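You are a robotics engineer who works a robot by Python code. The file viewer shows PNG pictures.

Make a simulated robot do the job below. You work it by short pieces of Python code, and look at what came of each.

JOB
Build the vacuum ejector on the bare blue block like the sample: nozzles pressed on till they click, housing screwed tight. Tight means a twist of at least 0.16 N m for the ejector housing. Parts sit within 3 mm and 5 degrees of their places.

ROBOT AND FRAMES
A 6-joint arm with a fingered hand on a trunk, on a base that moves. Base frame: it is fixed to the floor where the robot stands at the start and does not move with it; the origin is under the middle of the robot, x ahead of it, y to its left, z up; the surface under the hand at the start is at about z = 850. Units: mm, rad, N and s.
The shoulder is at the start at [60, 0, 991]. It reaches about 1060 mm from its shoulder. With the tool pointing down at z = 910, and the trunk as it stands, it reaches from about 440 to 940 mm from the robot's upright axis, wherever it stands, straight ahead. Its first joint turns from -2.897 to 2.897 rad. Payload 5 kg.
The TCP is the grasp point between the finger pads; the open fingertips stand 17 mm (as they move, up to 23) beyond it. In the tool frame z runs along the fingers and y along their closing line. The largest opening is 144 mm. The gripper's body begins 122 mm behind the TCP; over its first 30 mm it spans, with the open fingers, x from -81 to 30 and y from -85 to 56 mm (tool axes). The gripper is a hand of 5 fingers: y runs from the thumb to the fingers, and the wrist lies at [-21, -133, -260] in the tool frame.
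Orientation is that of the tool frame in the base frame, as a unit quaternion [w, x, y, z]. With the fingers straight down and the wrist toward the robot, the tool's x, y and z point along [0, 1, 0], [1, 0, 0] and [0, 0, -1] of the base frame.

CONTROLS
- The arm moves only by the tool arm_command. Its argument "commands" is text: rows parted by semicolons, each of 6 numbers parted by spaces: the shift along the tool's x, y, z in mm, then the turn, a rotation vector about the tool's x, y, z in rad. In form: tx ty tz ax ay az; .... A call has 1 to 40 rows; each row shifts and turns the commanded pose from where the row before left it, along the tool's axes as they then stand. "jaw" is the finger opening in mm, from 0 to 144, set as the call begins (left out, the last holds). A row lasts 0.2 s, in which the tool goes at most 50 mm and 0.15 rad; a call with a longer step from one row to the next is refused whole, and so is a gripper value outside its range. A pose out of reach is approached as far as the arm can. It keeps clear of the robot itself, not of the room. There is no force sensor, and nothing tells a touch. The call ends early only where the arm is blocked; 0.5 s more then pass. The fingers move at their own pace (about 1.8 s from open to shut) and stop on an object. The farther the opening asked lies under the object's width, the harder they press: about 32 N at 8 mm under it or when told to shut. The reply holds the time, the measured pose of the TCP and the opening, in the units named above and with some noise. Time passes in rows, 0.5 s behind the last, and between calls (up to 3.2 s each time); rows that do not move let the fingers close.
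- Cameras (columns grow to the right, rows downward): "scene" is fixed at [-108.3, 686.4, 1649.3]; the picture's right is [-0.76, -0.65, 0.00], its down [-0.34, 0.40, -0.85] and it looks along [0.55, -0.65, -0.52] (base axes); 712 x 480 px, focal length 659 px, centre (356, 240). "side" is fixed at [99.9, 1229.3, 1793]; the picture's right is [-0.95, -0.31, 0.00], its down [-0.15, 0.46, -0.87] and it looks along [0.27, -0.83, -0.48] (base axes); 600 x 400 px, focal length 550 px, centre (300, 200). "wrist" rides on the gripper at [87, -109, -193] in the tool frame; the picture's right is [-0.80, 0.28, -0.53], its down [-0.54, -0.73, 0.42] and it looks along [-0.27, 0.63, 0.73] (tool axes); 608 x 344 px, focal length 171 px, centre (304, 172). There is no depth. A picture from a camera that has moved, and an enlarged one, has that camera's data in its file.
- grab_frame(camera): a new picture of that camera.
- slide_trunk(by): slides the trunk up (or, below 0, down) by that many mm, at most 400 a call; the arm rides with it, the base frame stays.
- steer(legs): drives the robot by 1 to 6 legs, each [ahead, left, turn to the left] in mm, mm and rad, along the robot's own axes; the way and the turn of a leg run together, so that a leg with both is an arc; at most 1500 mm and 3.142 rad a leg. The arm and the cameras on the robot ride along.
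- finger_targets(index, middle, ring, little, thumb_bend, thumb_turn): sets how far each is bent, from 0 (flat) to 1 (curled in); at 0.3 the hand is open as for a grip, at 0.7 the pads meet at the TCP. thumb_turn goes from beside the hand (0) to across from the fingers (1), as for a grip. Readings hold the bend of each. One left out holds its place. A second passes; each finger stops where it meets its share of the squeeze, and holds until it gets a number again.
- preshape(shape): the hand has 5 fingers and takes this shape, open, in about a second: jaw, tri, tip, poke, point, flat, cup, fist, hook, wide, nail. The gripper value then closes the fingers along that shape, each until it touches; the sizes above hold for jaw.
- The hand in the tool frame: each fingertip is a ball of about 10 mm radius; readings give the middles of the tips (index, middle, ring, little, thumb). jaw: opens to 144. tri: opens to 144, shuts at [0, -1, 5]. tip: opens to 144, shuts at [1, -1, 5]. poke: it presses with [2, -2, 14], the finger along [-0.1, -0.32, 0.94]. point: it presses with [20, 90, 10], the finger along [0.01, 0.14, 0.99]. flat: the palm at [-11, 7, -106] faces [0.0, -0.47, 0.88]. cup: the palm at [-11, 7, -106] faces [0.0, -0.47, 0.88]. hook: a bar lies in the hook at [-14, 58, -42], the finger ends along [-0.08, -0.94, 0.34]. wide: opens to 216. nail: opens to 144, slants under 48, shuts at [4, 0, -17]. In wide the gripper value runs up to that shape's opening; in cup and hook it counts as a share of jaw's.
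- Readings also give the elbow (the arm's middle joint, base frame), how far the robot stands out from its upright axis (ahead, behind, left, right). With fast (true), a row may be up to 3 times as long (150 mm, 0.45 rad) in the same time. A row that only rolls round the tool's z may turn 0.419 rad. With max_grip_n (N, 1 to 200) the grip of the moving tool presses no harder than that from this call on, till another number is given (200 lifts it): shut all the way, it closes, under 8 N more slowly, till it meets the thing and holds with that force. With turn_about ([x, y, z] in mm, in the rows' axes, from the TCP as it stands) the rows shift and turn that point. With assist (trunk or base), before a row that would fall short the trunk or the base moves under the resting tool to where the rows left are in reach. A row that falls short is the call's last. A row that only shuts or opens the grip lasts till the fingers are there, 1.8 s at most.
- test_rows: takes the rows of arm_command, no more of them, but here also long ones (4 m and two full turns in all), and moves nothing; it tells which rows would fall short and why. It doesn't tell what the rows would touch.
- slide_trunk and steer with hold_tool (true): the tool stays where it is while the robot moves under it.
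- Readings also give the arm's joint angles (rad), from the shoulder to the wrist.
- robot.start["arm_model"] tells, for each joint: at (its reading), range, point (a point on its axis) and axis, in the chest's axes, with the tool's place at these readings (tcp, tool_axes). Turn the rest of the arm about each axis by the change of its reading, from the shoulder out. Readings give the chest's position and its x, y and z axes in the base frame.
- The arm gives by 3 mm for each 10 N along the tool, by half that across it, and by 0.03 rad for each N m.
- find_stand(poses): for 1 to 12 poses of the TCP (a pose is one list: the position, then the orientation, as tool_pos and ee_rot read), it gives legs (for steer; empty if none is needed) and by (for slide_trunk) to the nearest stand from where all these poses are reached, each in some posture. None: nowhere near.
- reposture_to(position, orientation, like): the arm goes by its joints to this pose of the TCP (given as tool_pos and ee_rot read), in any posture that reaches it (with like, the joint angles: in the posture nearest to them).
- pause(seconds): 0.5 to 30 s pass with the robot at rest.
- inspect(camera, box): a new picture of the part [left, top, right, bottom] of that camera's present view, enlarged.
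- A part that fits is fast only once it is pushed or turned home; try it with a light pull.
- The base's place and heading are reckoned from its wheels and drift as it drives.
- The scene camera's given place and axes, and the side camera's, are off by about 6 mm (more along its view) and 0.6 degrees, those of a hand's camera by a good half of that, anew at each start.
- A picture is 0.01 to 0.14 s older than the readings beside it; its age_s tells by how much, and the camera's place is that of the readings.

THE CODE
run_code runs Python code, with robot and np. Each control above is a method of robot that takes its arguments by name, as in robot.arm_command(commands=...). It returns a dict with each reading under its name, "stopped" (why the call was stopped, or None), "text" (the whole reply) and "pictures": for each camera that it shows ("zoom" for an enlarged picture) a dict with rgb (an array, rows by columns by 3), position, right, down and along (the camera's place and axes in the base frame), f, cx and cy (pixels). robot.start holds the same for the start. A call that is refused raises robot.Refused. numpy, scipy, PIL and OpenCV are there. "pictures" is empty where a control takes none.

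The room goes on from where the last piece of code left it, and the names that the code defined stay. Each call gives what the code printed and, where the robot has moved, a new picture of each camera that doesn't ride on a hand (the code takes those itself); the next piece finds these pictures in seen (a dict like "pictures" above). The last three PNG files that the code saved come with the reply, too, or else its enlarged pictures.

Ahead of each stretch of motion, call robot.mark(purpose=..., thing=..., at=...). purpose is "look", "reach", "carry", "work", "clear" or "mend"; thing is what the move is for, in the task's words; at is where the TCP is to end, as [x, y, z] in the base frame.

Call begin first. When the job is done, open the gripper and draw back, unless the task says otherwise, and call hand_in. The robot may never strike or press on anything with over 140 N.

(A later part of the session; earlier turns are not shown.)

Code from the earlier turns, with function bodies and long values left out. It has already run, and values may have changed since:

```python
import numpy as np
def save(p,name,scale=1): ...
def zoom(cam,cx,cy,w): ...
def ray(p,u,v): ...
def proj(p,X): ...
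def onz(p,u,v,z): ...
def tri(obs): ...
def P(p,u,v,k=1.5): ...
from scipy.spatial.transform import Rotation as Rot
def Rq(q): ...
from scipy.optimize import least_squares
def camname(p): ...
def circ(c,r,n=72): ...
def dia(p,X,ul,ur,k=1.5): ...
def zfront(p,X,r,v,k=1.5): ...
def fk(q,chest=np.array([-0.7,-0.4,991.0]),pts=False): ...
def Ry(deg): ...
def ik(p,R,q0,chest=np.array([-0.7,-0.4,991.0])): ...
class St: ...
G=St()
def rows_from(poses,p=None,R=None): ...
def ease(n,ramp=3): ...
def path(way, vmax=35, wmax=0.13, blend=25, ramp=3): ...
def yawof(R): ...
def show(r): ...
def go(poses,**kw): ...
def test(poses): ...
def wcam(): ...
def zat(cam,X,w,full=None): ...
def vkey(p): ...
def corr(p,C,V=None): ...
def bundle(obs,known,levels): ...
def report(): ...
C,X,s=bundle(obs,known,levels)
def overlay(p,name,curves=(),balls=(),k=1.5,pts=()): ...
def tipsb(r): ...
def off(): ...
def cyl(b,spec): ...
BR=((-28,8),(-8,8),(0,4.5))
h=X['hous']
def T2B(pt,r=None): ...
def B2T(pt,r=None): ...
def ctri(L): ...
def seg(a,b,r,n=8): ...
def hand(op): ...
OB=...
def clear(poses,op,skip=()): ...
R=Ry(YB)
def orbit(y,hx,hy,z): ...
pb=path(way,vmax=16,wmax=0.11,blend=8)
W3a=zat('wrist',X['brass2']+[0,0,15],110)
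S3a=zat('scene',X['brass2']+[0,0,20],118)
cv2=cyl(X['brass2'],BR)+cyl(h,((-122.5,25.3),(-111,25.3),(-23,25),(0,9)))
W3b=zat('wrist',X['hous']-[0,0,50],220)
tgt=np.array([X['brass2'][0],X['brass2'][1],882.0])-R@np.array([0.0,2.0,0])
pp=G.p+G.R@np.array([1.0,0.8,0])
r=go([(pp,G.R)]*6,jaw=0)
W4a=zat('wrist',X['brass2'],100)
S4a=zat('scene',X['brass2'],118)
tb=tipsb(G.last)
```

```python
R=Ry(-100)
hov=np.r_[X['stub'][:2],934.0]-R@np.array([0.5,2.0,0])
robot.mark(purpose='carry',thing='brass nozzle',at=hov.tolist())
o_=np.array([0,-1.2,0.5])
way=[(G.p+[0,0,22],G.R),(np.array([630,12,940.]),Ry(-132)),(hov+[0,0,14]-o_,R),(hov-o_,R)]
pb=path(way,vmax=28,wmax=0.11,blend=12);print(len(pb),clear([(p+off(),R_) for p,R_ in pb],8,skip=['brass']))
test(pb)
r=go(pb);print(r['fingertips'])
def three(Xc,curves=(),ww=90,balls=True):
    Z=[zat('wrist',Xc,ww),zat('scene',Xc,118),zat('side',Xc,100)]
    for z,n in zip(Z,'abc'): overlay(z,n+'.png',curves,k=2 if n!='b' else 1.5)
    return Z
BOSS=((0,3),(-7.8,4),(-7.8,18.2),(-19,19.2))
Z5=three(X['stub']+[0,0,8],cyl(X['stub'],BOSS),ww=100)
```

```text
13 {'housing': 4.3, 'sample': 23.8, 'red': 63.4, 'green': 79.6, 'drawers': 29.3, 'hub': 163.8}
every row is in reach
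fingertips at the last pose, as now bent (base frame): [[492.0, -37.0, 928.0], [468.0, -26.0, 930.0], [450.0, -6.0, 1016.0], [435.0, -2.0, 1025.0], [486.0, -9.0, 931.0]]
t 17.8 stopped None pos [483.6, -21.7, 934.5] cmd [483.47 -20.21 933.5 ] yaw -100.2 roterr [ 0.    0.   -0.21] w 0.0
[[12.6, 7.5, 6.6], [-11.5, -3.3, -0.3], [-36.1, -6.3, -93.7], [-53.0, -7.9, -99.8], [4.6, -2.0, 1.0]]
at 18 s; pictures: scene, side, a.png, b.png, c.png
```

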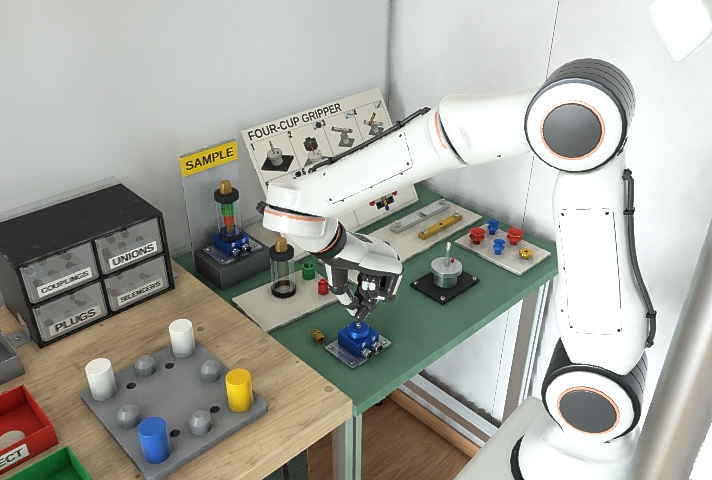

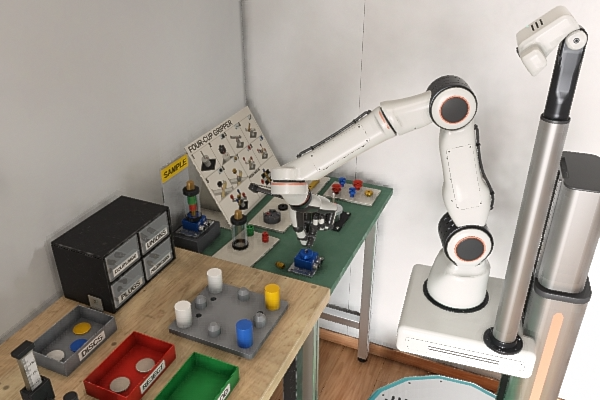

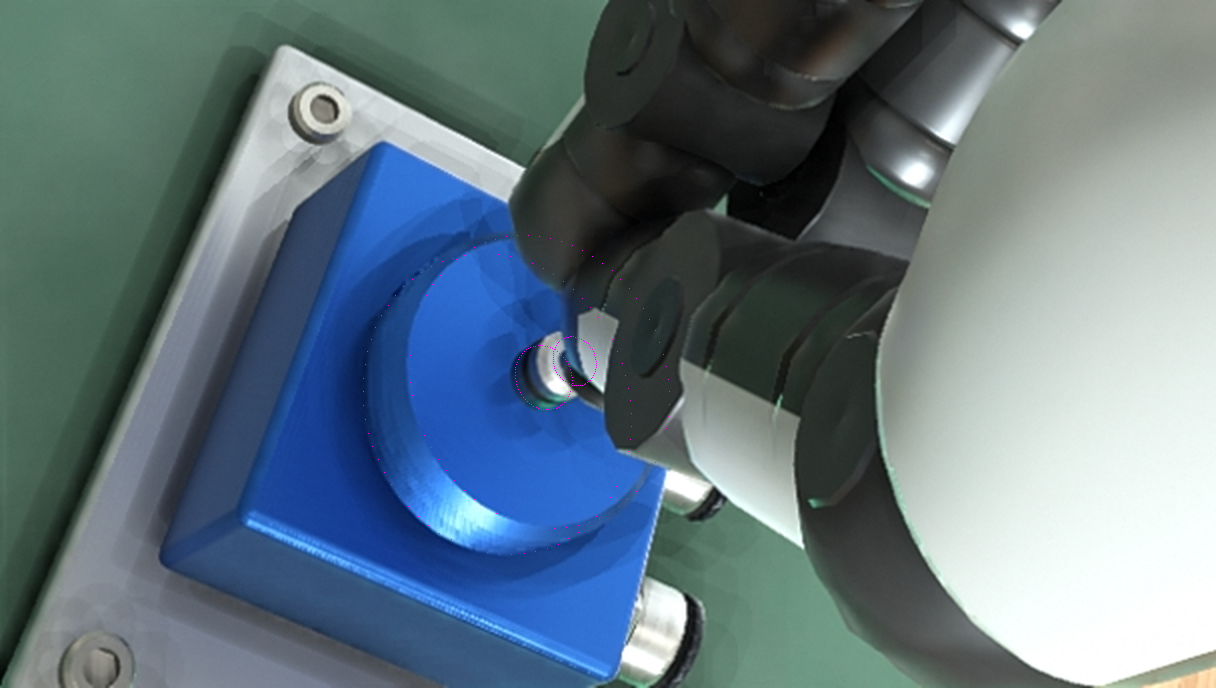

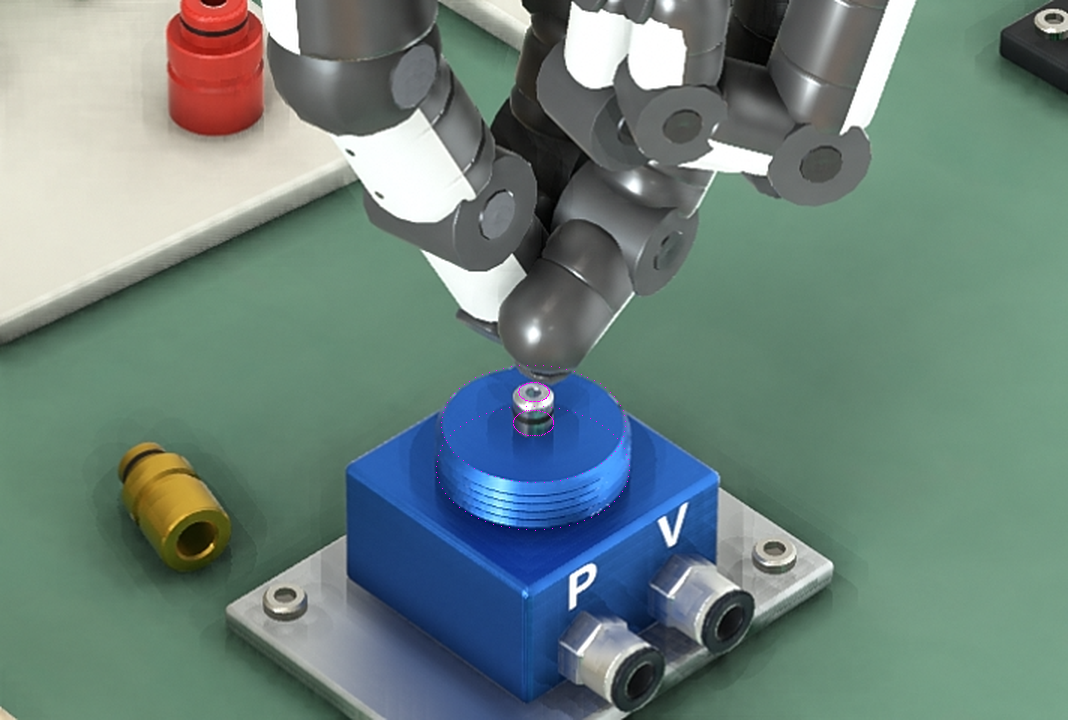

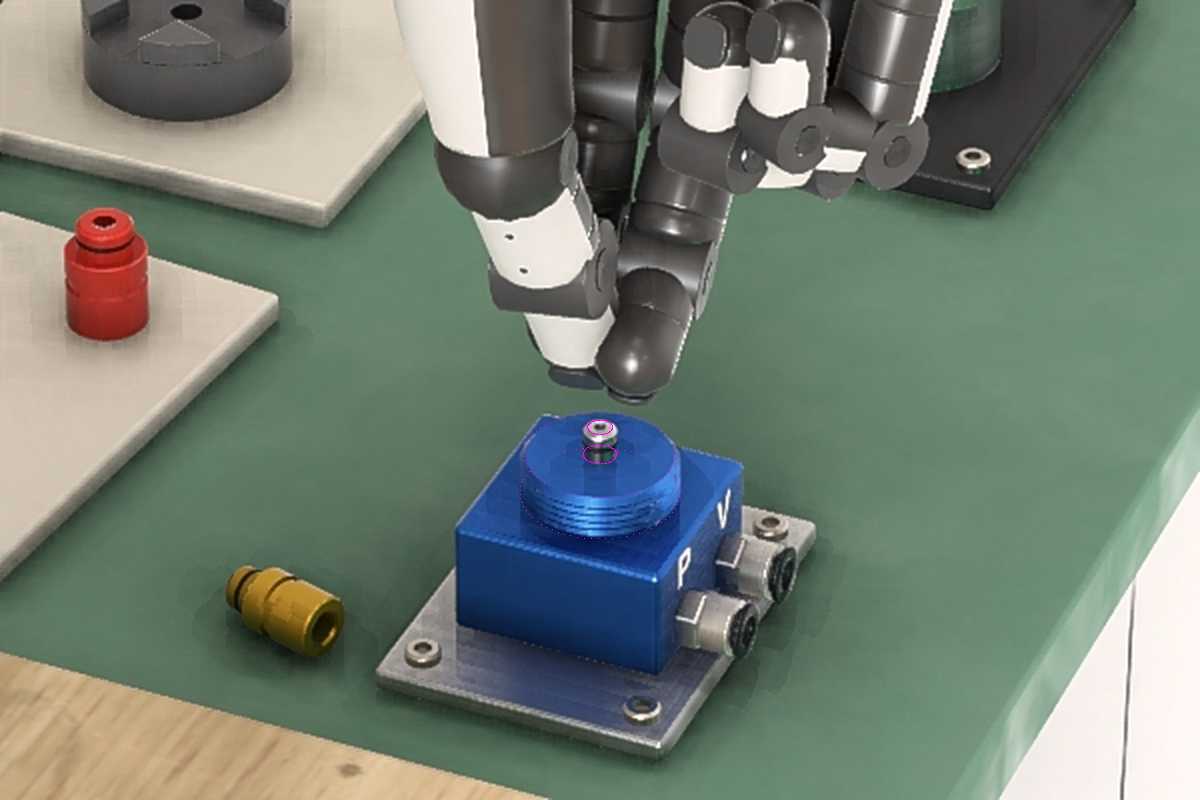

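```python
sock,e=ctri([P(Z5[1],201,541),P(Z5[2],325,630,2)]);print(sock,e)
w5=wcam();save(w5,'a.png',2)
W5b=zat('wrist',sock+[12,0,0],90,w5);save(W5b,'b.png',2)
S5b=zat('scene',sock+[12,0,0],60);save(S5b,'c.png',1.5)
D5b=zat('side',sock+[12,0,0],50)
```

```text
[541.83  11.57 858.55] [0.06, 0.06]
at 18 s; pictures: a.png, b.png, c.png
```

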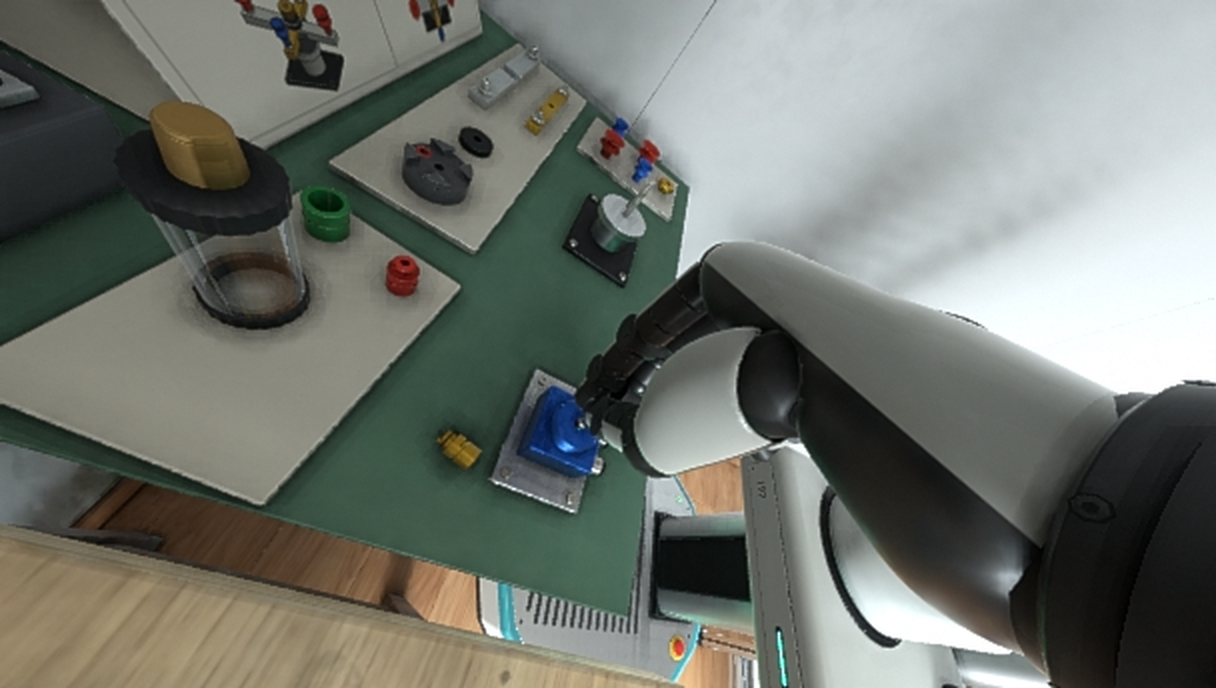

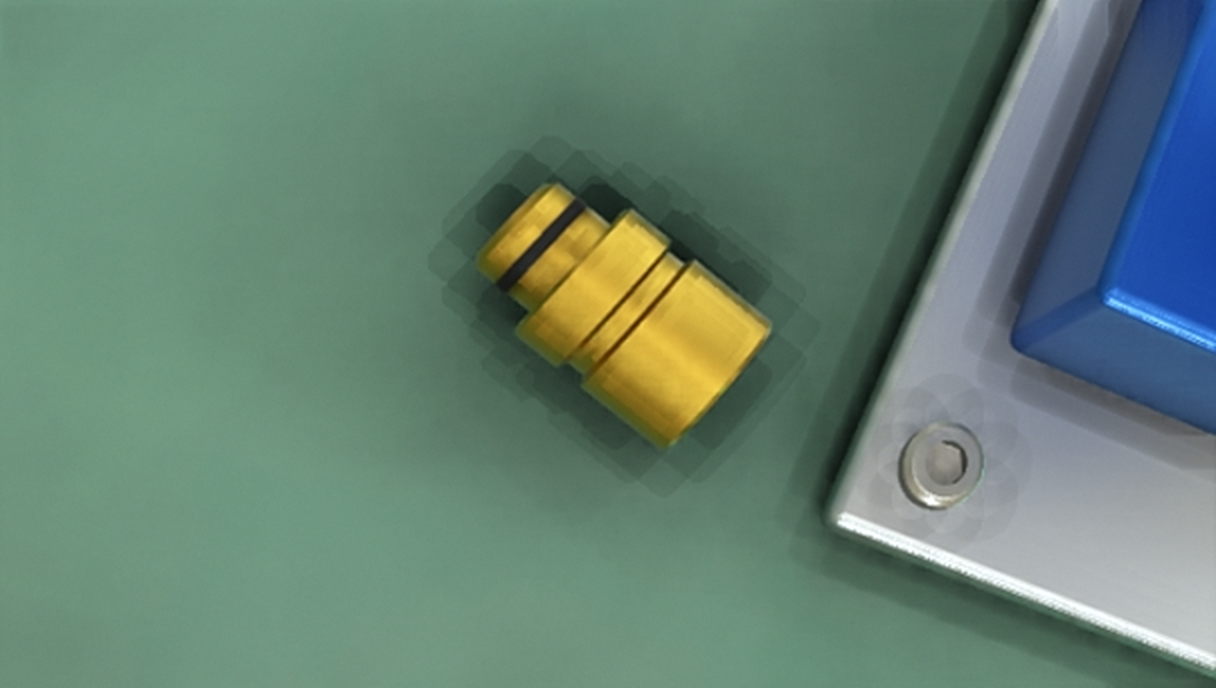

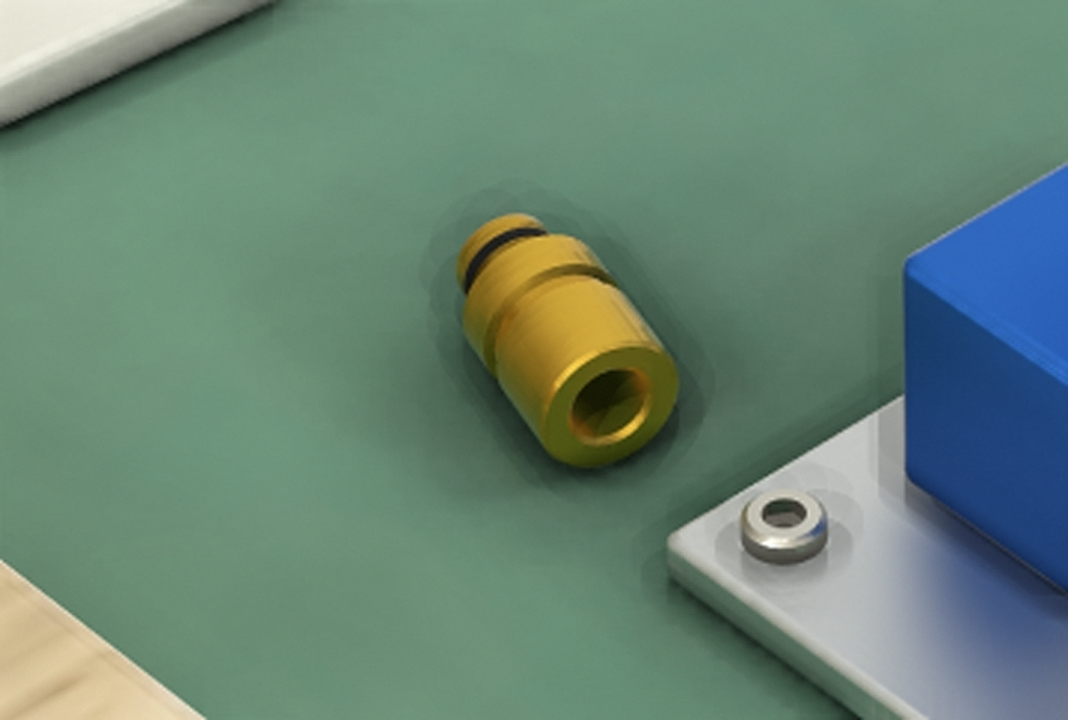

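```python
from scipy.ndimage import map_coordinates,gaussian_filter
def frame_of(a):
    a=a/np.linalg.norm(a);e1=np.cross(a,[0.01,1,0.02]);e1/=np.linalg.norm(e1);return e1,np.cross(a,e1),a
def ring(b,a,hh,rr,n=90):
    e1,e2,a=frame_of(a);t=np.linspace(0,2*np.pi,n,endpoint=False)
    return b+a*hh+rr*(np.outer(np.cos(t),e1)+np.outer(np.sin(t),e2))
def sides(q,b,a,h0,h1,rr,n=14):
    a=a/np.linalg.norm(a);v=q['position']-b;v=v-a*(v@a);D=np.linalg.norm(v);v/=D;w=np.cross(a,v);c=rr/D;s_=np.sqrt(1-c*c)
    return [np.array([b+a*hh+rr*(c*v+sg*s_*w) for hh in np.linspace(h0,h1,n)]) for sg in (1,-1)]
MOD={'brass':[(0,20,8),(20,28,5.5)],'red':[(0,22,11),(22,30,7.5)],'green':[(0,28,14)],'housing':[(0,11.5,25.3),(11.5,87,23.1),(87,99,25),(99,122.5,11)]}
def model_curves(p,name,b,a):
    q=corr(p,C);cs=[]
    for h0,h1,rr in MOD[name]: cs+=[ring(b,a,h0,rr),ring(b,a,h1,rr)]+sides(q,b,a,h0,h1,rr)
    return cs
def colour_mask(p,name):
    I=np.asarray(p['rgb']).astype(float);r_,g_,b_=I[...,0],I[...,1],I[...,2];s_=r_+g_+b_+30
    if name=='brass': return np.clip(((np.minimum(r_,1.6*g_)-b_)/s_-0.08)/0.16,0,1)*(r_>0.85*g_)
    if name=='red': return np.clip(((r_-np.maximum(g_,b_))/s_-0.08)/0.2,0,1)
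    if name=='green': return np.clip(((g_-np.maximum(r_,b_))/s_-0.09)/0.08,0,1)
def outline(p,name,b,a):
    # silhouette points of the model with outward normals, in pixels
    import cv2
    q=corr(p,C);hulls=[]
    for h0,h1,rr in MOD[name]:
        pts=np.r_[ring(b,a,h0,rr-.4,60),ring(b,a,h0+.4,rr,60),ring(b,a,h1-.4,rr,60),ring(b,a,h1,rr-.4,60)]
        hulls.append(cv2.convexHull(proj(q,pts).astype(np.float32))[:,0,:])
    return hulls
import cv2
def sdist(hulls,pts):
    return np.array([max(cv2.pointPolygonTest(hh.reshape(-1,1,2),(float(u),float(v)),True) for hh in hulls) for u,v in pts])
def edgepts(p,name,step=4):
    m=gaussian_filter(colour_mask(p,name),0.7)
    from skimage import measure
    return np.concatenate(measure.find_contours(m,0.5))[::step,::-1]+.5
try:
    import skimage
except Exception as ex:
    def edgepts(p,name,step=3):
        m=cv2.resize(gaussian_filter(colour_mask(p,name),0.7).astype(np.float32),None,fx=4,fy=4,interpolation=cv2.INTER_LINEAR)
        cs,_=cv2.findContours((m>.5).astype(np.uint8),cv2.RETR_EXTERNAL,cv2.CHAIN_APPROX_NONE)
        return (np.concatenate([c[:,0,:] for c in cs if len(c)>60])[::step*4]+.5)/4
def fitpart(pics,name,b0,a0,gate=2.0,wa=0.0,fixz=None):
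    E=[edgepts(p,name) for p in pics];sc=[p['f']/np.linalg.norm(b0-p['position']) for p in pics]
    e1,e2,a0=frame_of(np.array(a0,float));x=np.zeros(5)
    def ba(x): 
        a=a0+e1*x[3]/20+e2*x[4]/20;return b0+x[:3],a/np.linalg.norm(a)
    for g in (gate,gate/2,0.5):
        b,a=ba(x);Es=[]
        for p,e,k_ in zip(pics,E,sc):
            d=sdist(outline(p,name,b,a),e)/k_;Es.append(e[(d<g)&(d>-max(g,1.5))])
        def f(x):
            b,a=ba(x);r=[sdist(outline(p,name,b,a),e)/k_ for p,e,k_ in zip(pics,Es,sc) if len(e)]
            r=np.concatenate(r);r=np.where(r>0,r*.6,r)
            return np.r_[r,x[3:]*wa,x[:3]*.02,0 if fixz is None else (b[2]-fixz)*3]
        def jac(x):
            return np.array([(f(x+d)-f(x-d))/0.1 for d in np.eye(5)*.05]).T
        s=least_squares(f,x,jac=jac,loss='cauchy',f_scale=0.15,max_nfev=30);x=s.x
    b,a=ba(x);print(name,'base',b,'axis',np.round(a,3),'tilt %.1f'%np.degrees(np.arccos(a[2])),'n',[len(e) for e in Es],'med %.2f'%np.median(np.abs(s.fun)))
    return b,a
b0,e=ctri([P(S5b,610,406),P(W5b,720,386,2),P(Z5[2],325,630,2)]);t0=onz(corr(W5b,C),516/2,222/2,b0[2]);print(b0,e,t0,np.linalg.norm(t0-b0))
bL,aL=fitpart([W5b,S5b,D5b],'brass',b0,t0-b0)
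for z,n in ((W5b,'a.png'),(S5b,'b.png'),(D5b,'c.png')): overlay(z,n,model_curves(z,'brass',bL,aL))
```

```text
[541.64  12.83 859.59] [0.23, 0.13, 0.32] [567.05   2.8  859.59] 27.31529270572552
brass base [541.53  13.44 861.04] axis [ 0.92 -0.4  -0.07] tilt 93.8 n [58, 106, 75] med 0.09
at 18 s; pictures: a.png, b.png, c.png
```

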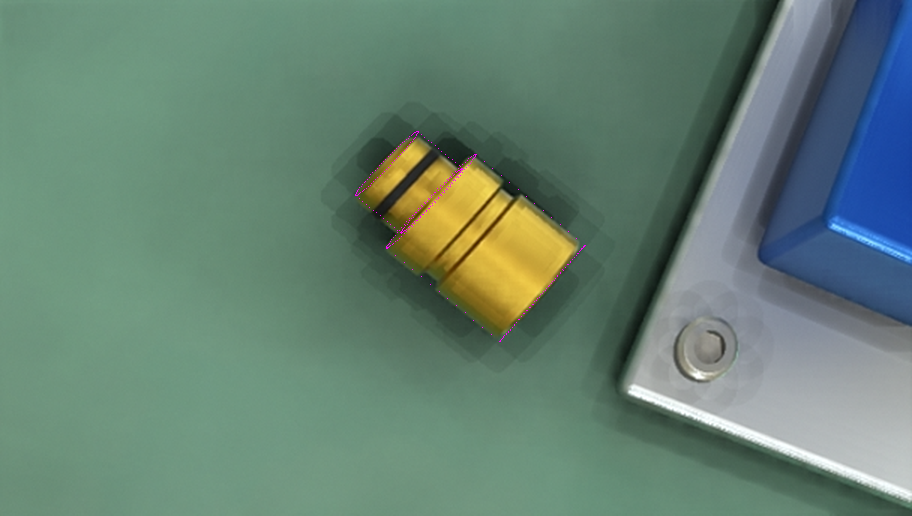

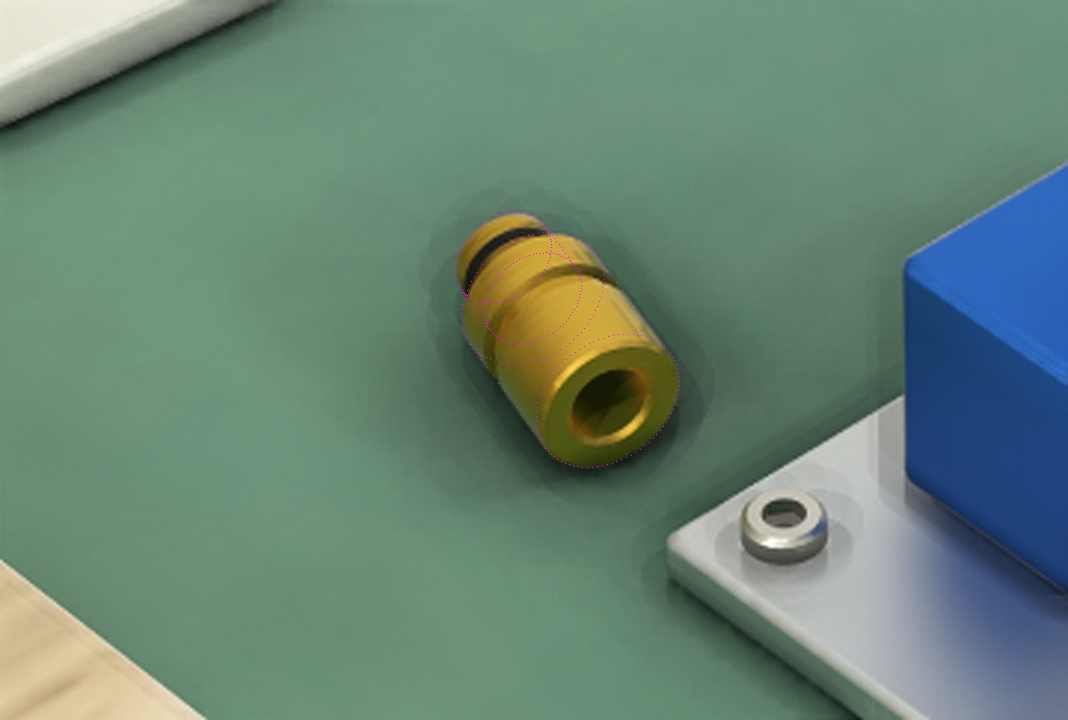

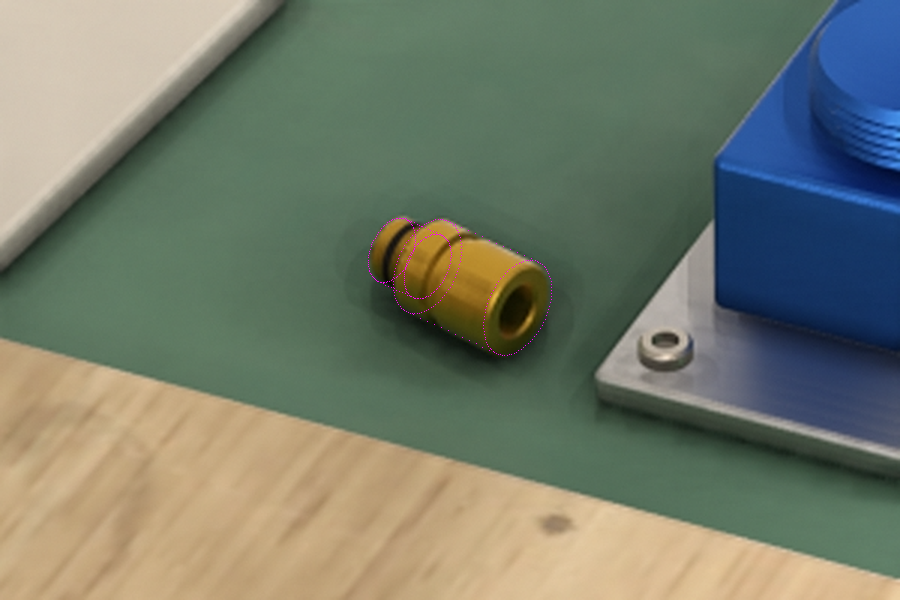

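```python
def Rl(yaw,lean): return Ry(yaw)@Rot.from_rotvec([0,-np.radians(lean),0]).as_matrix()
ch=np.array([-0.7,-0.4,1051.0])
az=-22.0;aL=np.array([np.cos(np.radians(az)),np.sin(np.radians(az)),0]);bL=np.array([541.6,13.0,860.0])
pin=bL+aL*14+[0,0,3]
OB['brass']=[([0,0],1,0,1)]
OB['block']=[(X['stub'],38,850,888),(X['stub'],19.5,888,899),(X['stub'],4,899,907),([445,-20],25,860,882)]
OB['post']=[([470,-305],32,850,905),([470,-305],5,850,960)]
OB['tray']=[([685,-45],70,850,860.5)]
OB['bench']=[([480,412],300,850,903),([700,390],300,850,903),([590,401],300,850,903)]
_hand=hand
def hand_tip(op):
    Hc,Hr=_hand(op);keep=np.ones(len(Hr),bool);keep[24:48]=False
    Hc=Hc.copy();Hc[:24,0]-=np.interp(Hc[:24,2],[-113,5],[0,9])
    ex=seg([-12,-10,-72],[-12,0,-52],11)+seg([-12,0,-52],[-12,34,-55],12)+seg([-12,34,-55],[-8,42,-113],12)
    return np.r_[Hc[keep],[e[0] for e in ex]],np.r_[Hr[keep],[e[1] for e in ex]]
hand=hand_tip
q=np.array(G.last['joint angles'])
for th in (30,35,40,45):
    R=Rl(az-90,th);p=pin-R@[1,0,5];q,e=ik(p,R,q,ch);print(th,q,round(e,1),clear([(p,R)],30))
for th in (50,55):
  qq=q.copy()
  for y in range(-100,41,20):
    R=Rl(y,-th);p=np.r_[X['stub'][:2],913]-R@[1,0,5];qq,e=ik(p,R,qq,ch);Hc,Hr=hand(10)
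    c_=clear([(p,R)],10)
    print(th,y,qq,round(e,1),'wrist',p+R@[-21,-133,-260],'low',round(((Hc@R.T+p)[:,2]-Hr).min()),{k_:v for k_,v in c_.items() if v<40})
```

```text
30 [-0.14  0.8   0.    1.29 -1.15  2.25  1.15] 0.0 {'housing': 35.1, 'sample': 76.2, 'red': 56.5, 'green': 102.9, 'brass': 1008.6, 'drawers': 49.6, 'hub': 148.6, 'block': 14.4, 'post': 227.9, 'tray': 51.7, 'bench': 48.9}
35 [-0.12  0.86  0.    1.2  -1.24  2.4   0.99] 0.0 {'housing': 22.1, 'sample': 66.4, 'red': 48.9, 'green': 91.8, 'brass': 1008.4, 'drawers': 34.7, 'hub': 140.6, 'block': 14.3, 'post': 227.9, 'tray': 47.8, 'bench': 49.6}
40 [-0.11  0.93  0.    1.1  -1.36  2.58  0.79] 0.0 {'housing': 9.3, 'sample': 58.0, 'red': 41.0, 'green': 80.6, 'brass': 1008.3, 'drawers': 22.6, 'hub': 132.8, 'block': 14.2, 'post': 227.9, 'tray': 42.0, 'bench': 50.2}
45 [-0.1   1.01  0.    1.   -1.58  2.83  0.5 ] 0.0 {'housing': -2.5, 'sample': 48.9, 'red': 32.7, 'green': 69.7, 'brass': 1008.2, 'drawers': 14.9, 'hub': 125.5, 'block': 14.1, 'post': 227.9, 'tray': 36.2, 'bench': 50.8}
50 -100 [-0.51 -0.07  0.    2.56 -1.53  1.26  3.  ] 30.1 wrist [ 292.87  145.22 1066.49] low 900 {'block': 1.2}
50 -80 [-0.45 -0.06  0.    2.57 -1.63  1.1   2.98] 58.2 wrist [ 246.68   69.81 1066.49] low 900 {'block': 1.2}
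50 -60 [ 0.12 -0.26  0.    2.57 -0.71  0.19  1.76] 81.5 wrist [ 229.07  -16.86 1066.49] low 900 {'block': 1.2}
50 -40 [ 0.6  -0.04  0.    2.57 -1.28 -0.79  2.21] 51.6 wrist [ 242.16 -104.32 1066.49] low 900 {'block': 1.2}
50 -20 [ 0.68  0.05  0.    2.57 -1.23 -1.05  2.02] 4.2 wrist [ 284.37 -182.03 1066.49] low 900 {'block': 1.2}
50 0 [ 0.69  0.23  0.    2.33 -1.47 -1.27  2.13] 0.0 wrist [ 350.62 -240.61 1066.49] low 900 {'block': 1.2}
50 20 [ 0.63  0.4   0.    2.06 -1.63 -1.52  2.24] 0.0 wrist [ 432.9  -273.   1066.49] low 900 {'block': 1.2}
50 40 [ 0.54  0.56  0.    1.8  -1.71 -1.78  2.34] 0.0 wrist [ 521.31 -275.3  1066.49] low 900 {'block': 1.2}
55 -100 [-0.52 -0.08  0.    2.56 -1.55  1.28  3.  ] 46.0 wrist [ 280.51  147.4  1046.98] low 892 {'block': 1.2}
55 -80 [-0.47 -0.07  0.    2.57 -1.64  1.12  3.  ] 68.9 wrist [ 234.32   67.63 1046.98] low 892 {'block': 1.2}
55 -60 [ 0.24 -0.22  0.    2.57  0.85  0.12  0.17] 92.9 wrist [ 218.2   -23.13 1046.98] low 892 {'block': 1.2}
55 -40 [ 0.67  0.07  0.    2.57  1.48  0.98 -1.53] 53.2 wrist [ 234.09 -113.93 1046.98] low 892 {'block': 1.2}
55 -20 [ 0.72  0.12  0.    2.57  1.35  1.16 -1.76] 2.0 wrist [ 280.08 -193.82 1046.98] low 892 {'block': 1.2}
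55 0 [ 0.71  0.3   0.    2.3   0.95  1.36 -1.76] 0.0 wrist [ 350.62 -253.16 1046.98] low 892 {'block': 1.2}
55 20 [ 0.65  0.47  0.    2.03  0.61  1.6  -1.8 ] 0.0 wrist [ 437.2  -284.8  1046.98] low 892 {'block': 1.2, 'post': 38.8}
55 40 [ 0.54  0.62  0.    1.76  0.31  1.86 -1.91] 0.0 wrist [ 529.38 -284.91 1046.98] low 892 {'red': 38.4, 'block': 1.2}
at 18 s; pictures: none, as the robot has not moved
```

```python
TH=35;R=Rl(az-90,TH)
pre=pin+[0,0,26]-R@np.array([1,0,5.5])
robot.mark(purpose='mend',thing='brass nozzle',at=pre.tolist())
r=robot.preshape(shape='tip');show(r);print(r['fingertips'])
way=[(np.array([545,2,932.]),Rl(-109,26)),(pre-off(),R)]
pb=path(way,vmax=18,wmax=0.09,blend=12);print(len(pb),clear(pb[:4],140),clear(pb,32))
test(pb)
r=go(pb,jaw=32);print(r['fingertips'],r['joint angles'])
tb=tipsb(r)
Z6=[zat('wrist',pin+[0,0,12],110),zat('scene',pin+[0,0,12],100),zat('side',pin+[0,0,12],90)]
for z,n in zip(Z6,'abc'): overlay(z,n+'.png',model_curves(z,'brass',bL,aL),[(tb[i],10) for i in (0,4)])
```

```text
t 18.7 stopped None pos [483.6, -21.9, 934.9] cmd [483.47 -20.21 933.5 ] yaw -100.2 roterr [ 0.    0.   -0.21] w 134.4
[[0.3, 76.5, 6.1], [-12.1, -6.7, -65.5], [-35.7, -9.8, -83.4], [-52.4, -12.2, -90.3], [0.1, -74.4, 5.2]]
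11 {'housing': 140.3, 'sample': 184.7, 'red': 129.2, 'green': 184.9, 'brass': 1034.4, 'drawers': 140.1, 'hub': 179.8, 'block': 36.4, 'post': 162.1, 'tray': 128.5, 'bench': 35.3} {'housing': 35.0, 'sample': 67.5, 'red': 65.6, 'green': 109.8, 'brass': 1029.5, 'drawers': 43.7, 'hub': 153.5, 'block': 13.4, 'post': 203.4, 'tray': 63.3, 'bench': 47.5}
every row is in reach
fingertips at the last pose, as now bent (base frame): [[526.0, -63.0, 888.0], [584.0, 1.0, 955.0], [577.0, 9.0, 980.0], [568.0, 14.0, 996.0], [585.0, 82.0, 890.0]]
t 21.6 stopped None pos [556.9, 7.1, 892.8] cmd [556.62   8.57 892.68] yaw -112.2 roterr [-0.   -0.01 -0.24] w 30.1
[[0.1, 24.6, 4.9], [-13.4, -5.2, -67.6], [-34.4, -9.5, -78.9], [-52.1, -11.4, -87.8], [-0.4, -27.0, 5.2]] [-0.119, 0.822, 0.0, 1.199, -1.29, 2.47, 0.925]
at 22 s; pictures: scene, side, a.png, b.png, c.png
```

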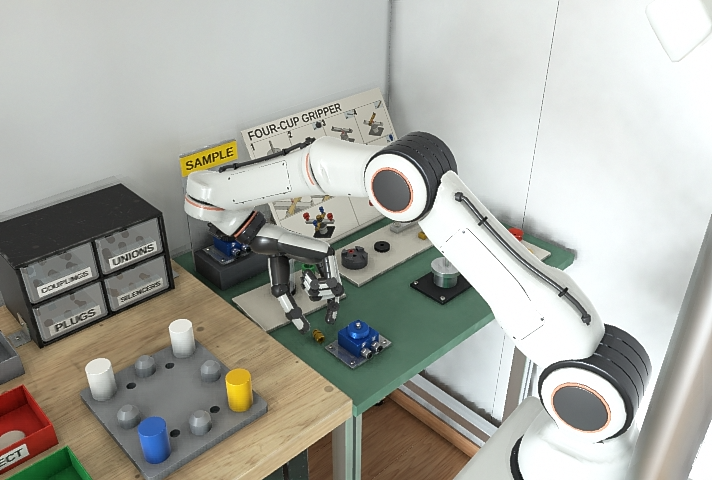

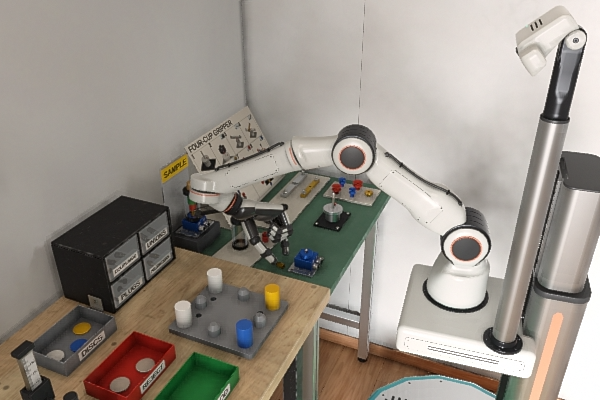

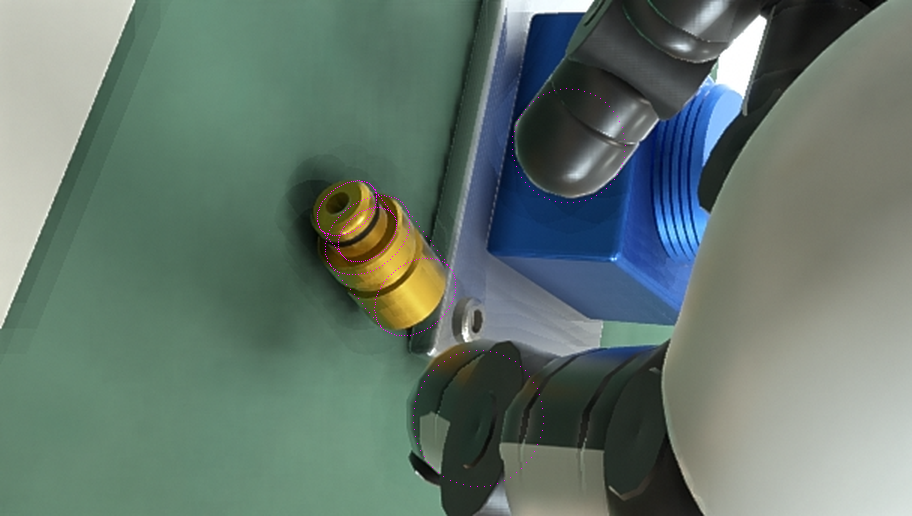

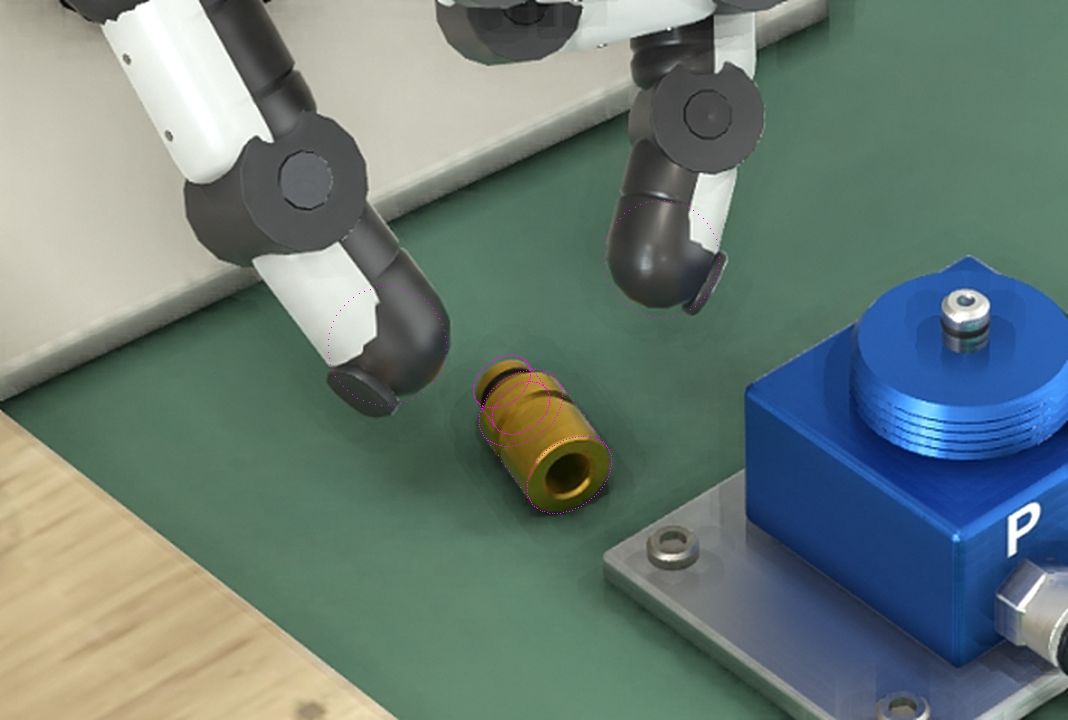

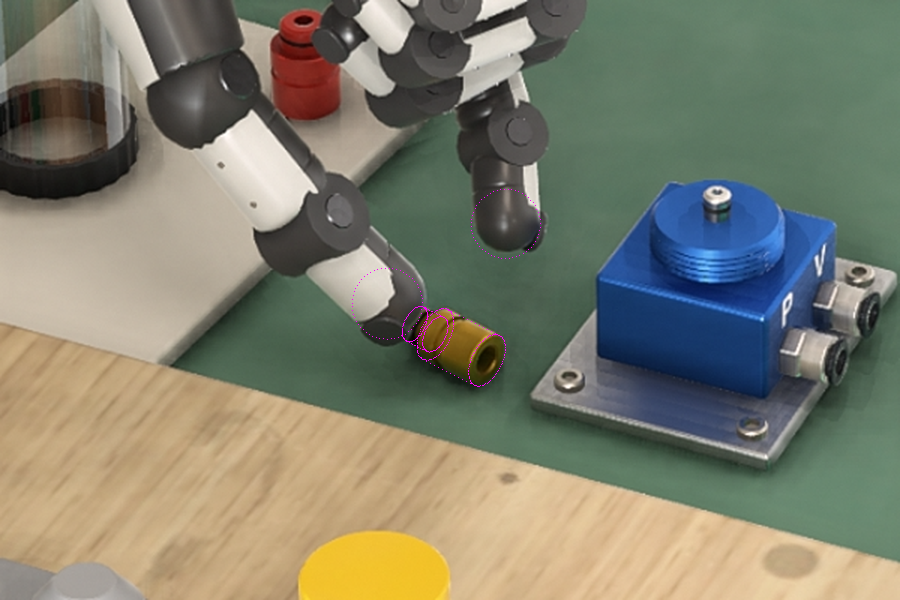

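```python
MOD['brass']=[(0,19.7,7.9),(19.7,27.6,5.4)]
b1,a1=fitpart([W5b,S5b,D5b,Z6[0],Z6[1]],'brass',bL,aL)
mid=b1+a1*14;print(mid)
azn=np.degrees(np.arctan2(a1[1],a1[0]));print(azn)
R=Rl(azn-90,TH)
tgt=np.r_[mid[:2],mid[2]+1.5]-R@np.array([0,-1.0,5.0])
robot.mark(purpose='mend',thing='brass nozzle',at=tgt.tolist())
r=go(path([(tgt-off(),R)],vmax=9,ramp=2));print(tgt,r['fingertips'])
tb=tipsb(r);print(tb[[0,4]],B2T(mid))
Z7=[zat('wrist',mid,100),zat('scene',mid,80),zat('side',mid,70)]
for z,n in zip(Z7,'abc'): overlay(z,n+'.png',model_curves(z,'brass',b1,a1),[(tb[i],10) for i in (0,4)])
```

```text
brass base [541.83  12.88 860.22] axis [ 0.93 -0.38 -0.03] tilt 92.0 n [70, 121, 88, 46, 57] med 0.10
[554.78   7.57 859.74]
-22.310924769165965
t 22.7 stopped None pos [557.8, 4.3, 866.3] cmd [556.77   7.03 865.21] yaw -112.1 roterr [ 0.17 -0.05  0.25] w 30.9
[557.05   5.56 865.33] [[0.1, 24.6, 4.9], [-13.4, -5.2, -67.6], [-34.4, -9.5, -78.9], [-52.1, -11.4, -87.8], [-0.9, -26.9, 4.9]]
[[546.03 -17.46 862.15]
 [564.62  30.57 862.89]] [ 0.47 -1.88  7.69]
at 23 s; pictures: scene, side, a.png, b.png, c.png
```

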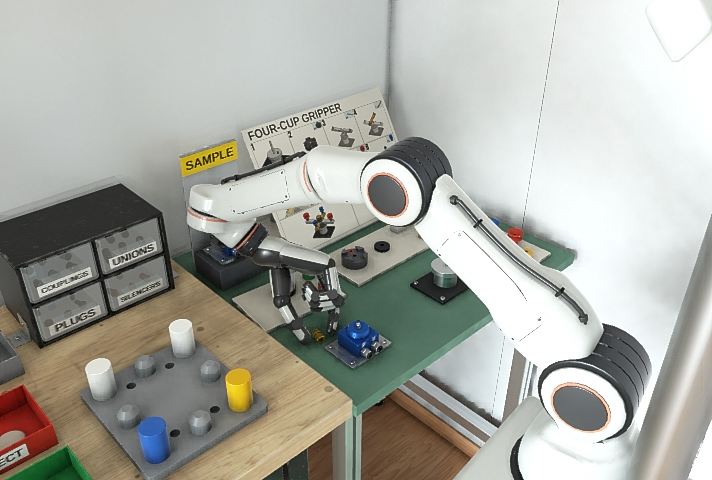

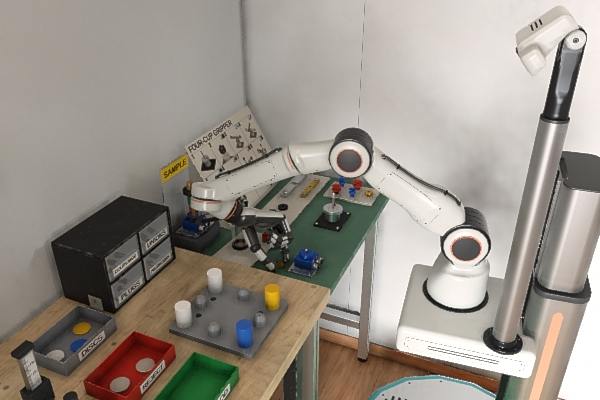

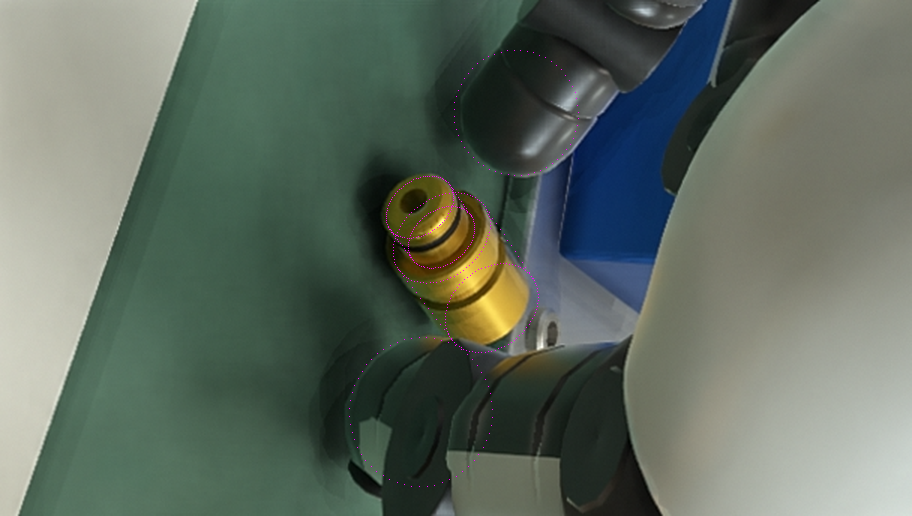

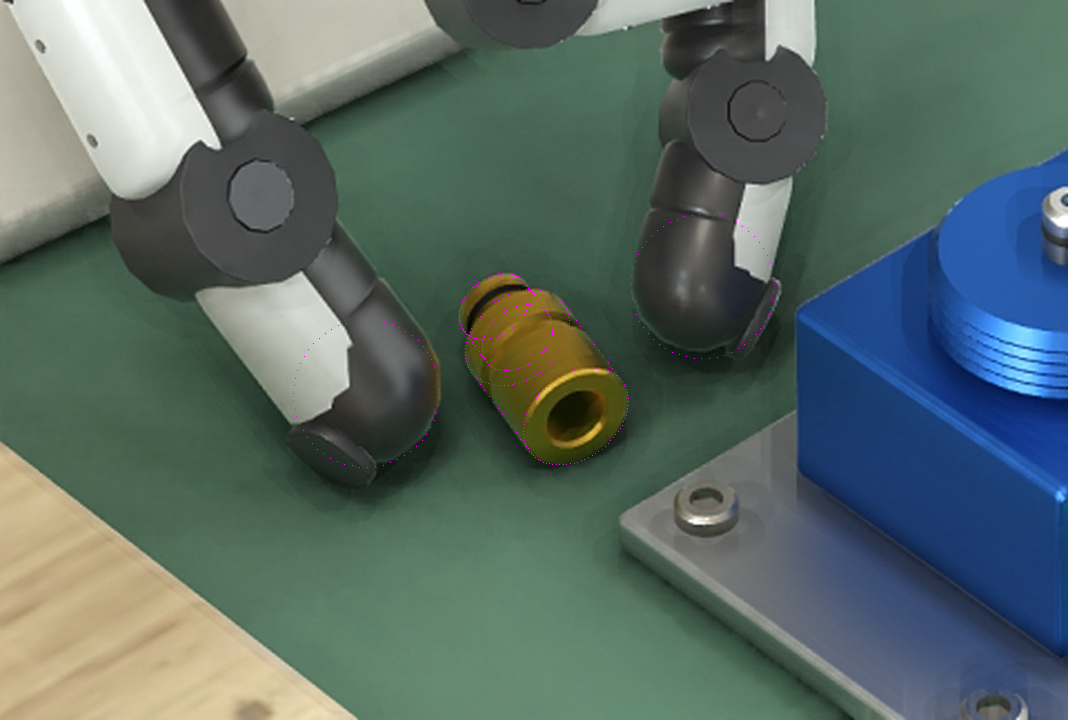

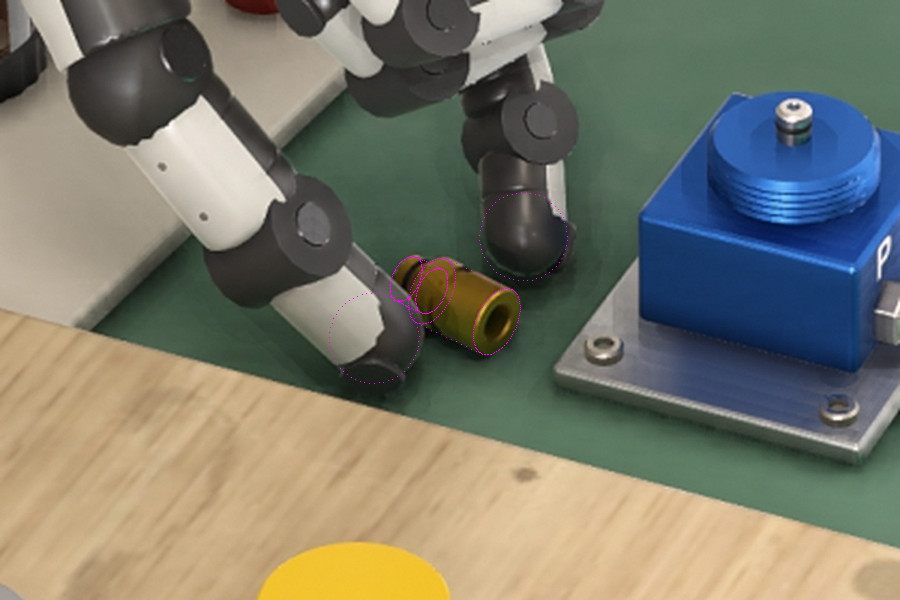

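```python
pp=G.p-a1*1.3+G.R@[0,-0.5,0]+[0,0,-0.3]
r=go([(pp,G.R)]*8,jaw=0,max_grip_n=7);print(r['fingertips'],r['bend'])
tb=tipsb(r)
Z7=[zat('wrist',mid,100),zat('scene',mid,80),zat('side',mid,70)]
b2,a2=fitpart(Z7,'brass',b1,a1)
for z,n in zip(Z7,'abc'): overlay(z,n+'.png',model_curves(z,'brass',b2,a2),[(tb[i],10) for i in (0,4)])
def rel(tb,b,a,ii=(0,4)):
    for i in ii:
        d=tb[i]-b;print('tip',i,'height %.1f'%(d@a),'radial',d-a*(d@a),'%.1f'%np.linalg.norm(d-a*(d@a)))
rel(tb,b2,a2)
```

```text
t 24.8 stopped None pos [556.3, 4.0, 867.4] cmd [555.76   7.99 864.96] yaw -112.0 roterr [-0.29  0.04  0.28] w 7.0
[[1.1, 17.1, 7.0], [-12.0, -4.3, -79.3], [-34.9, -9.4, -89.6], [-51.9, -8.7, -98.0], [0.3, -14.3, 4.1]] [0.64, 0.99, 1.0, 1.0, 0.68, 1.0]
brass base [540.49   9.01 860.18] axis [ 0.92 -0.38 -0.04] tilt 92.3 n [45, 78, 38] med 0.10
tip 0 height 13.5 radial [ -5.95 -14.58   1.49] 15.8
tip 4 height 14.2 radial [ 6.14 14.42  4.2 ] 16.2
at 25 s; pictures: scene, side, a.png, b.png, c.png
```

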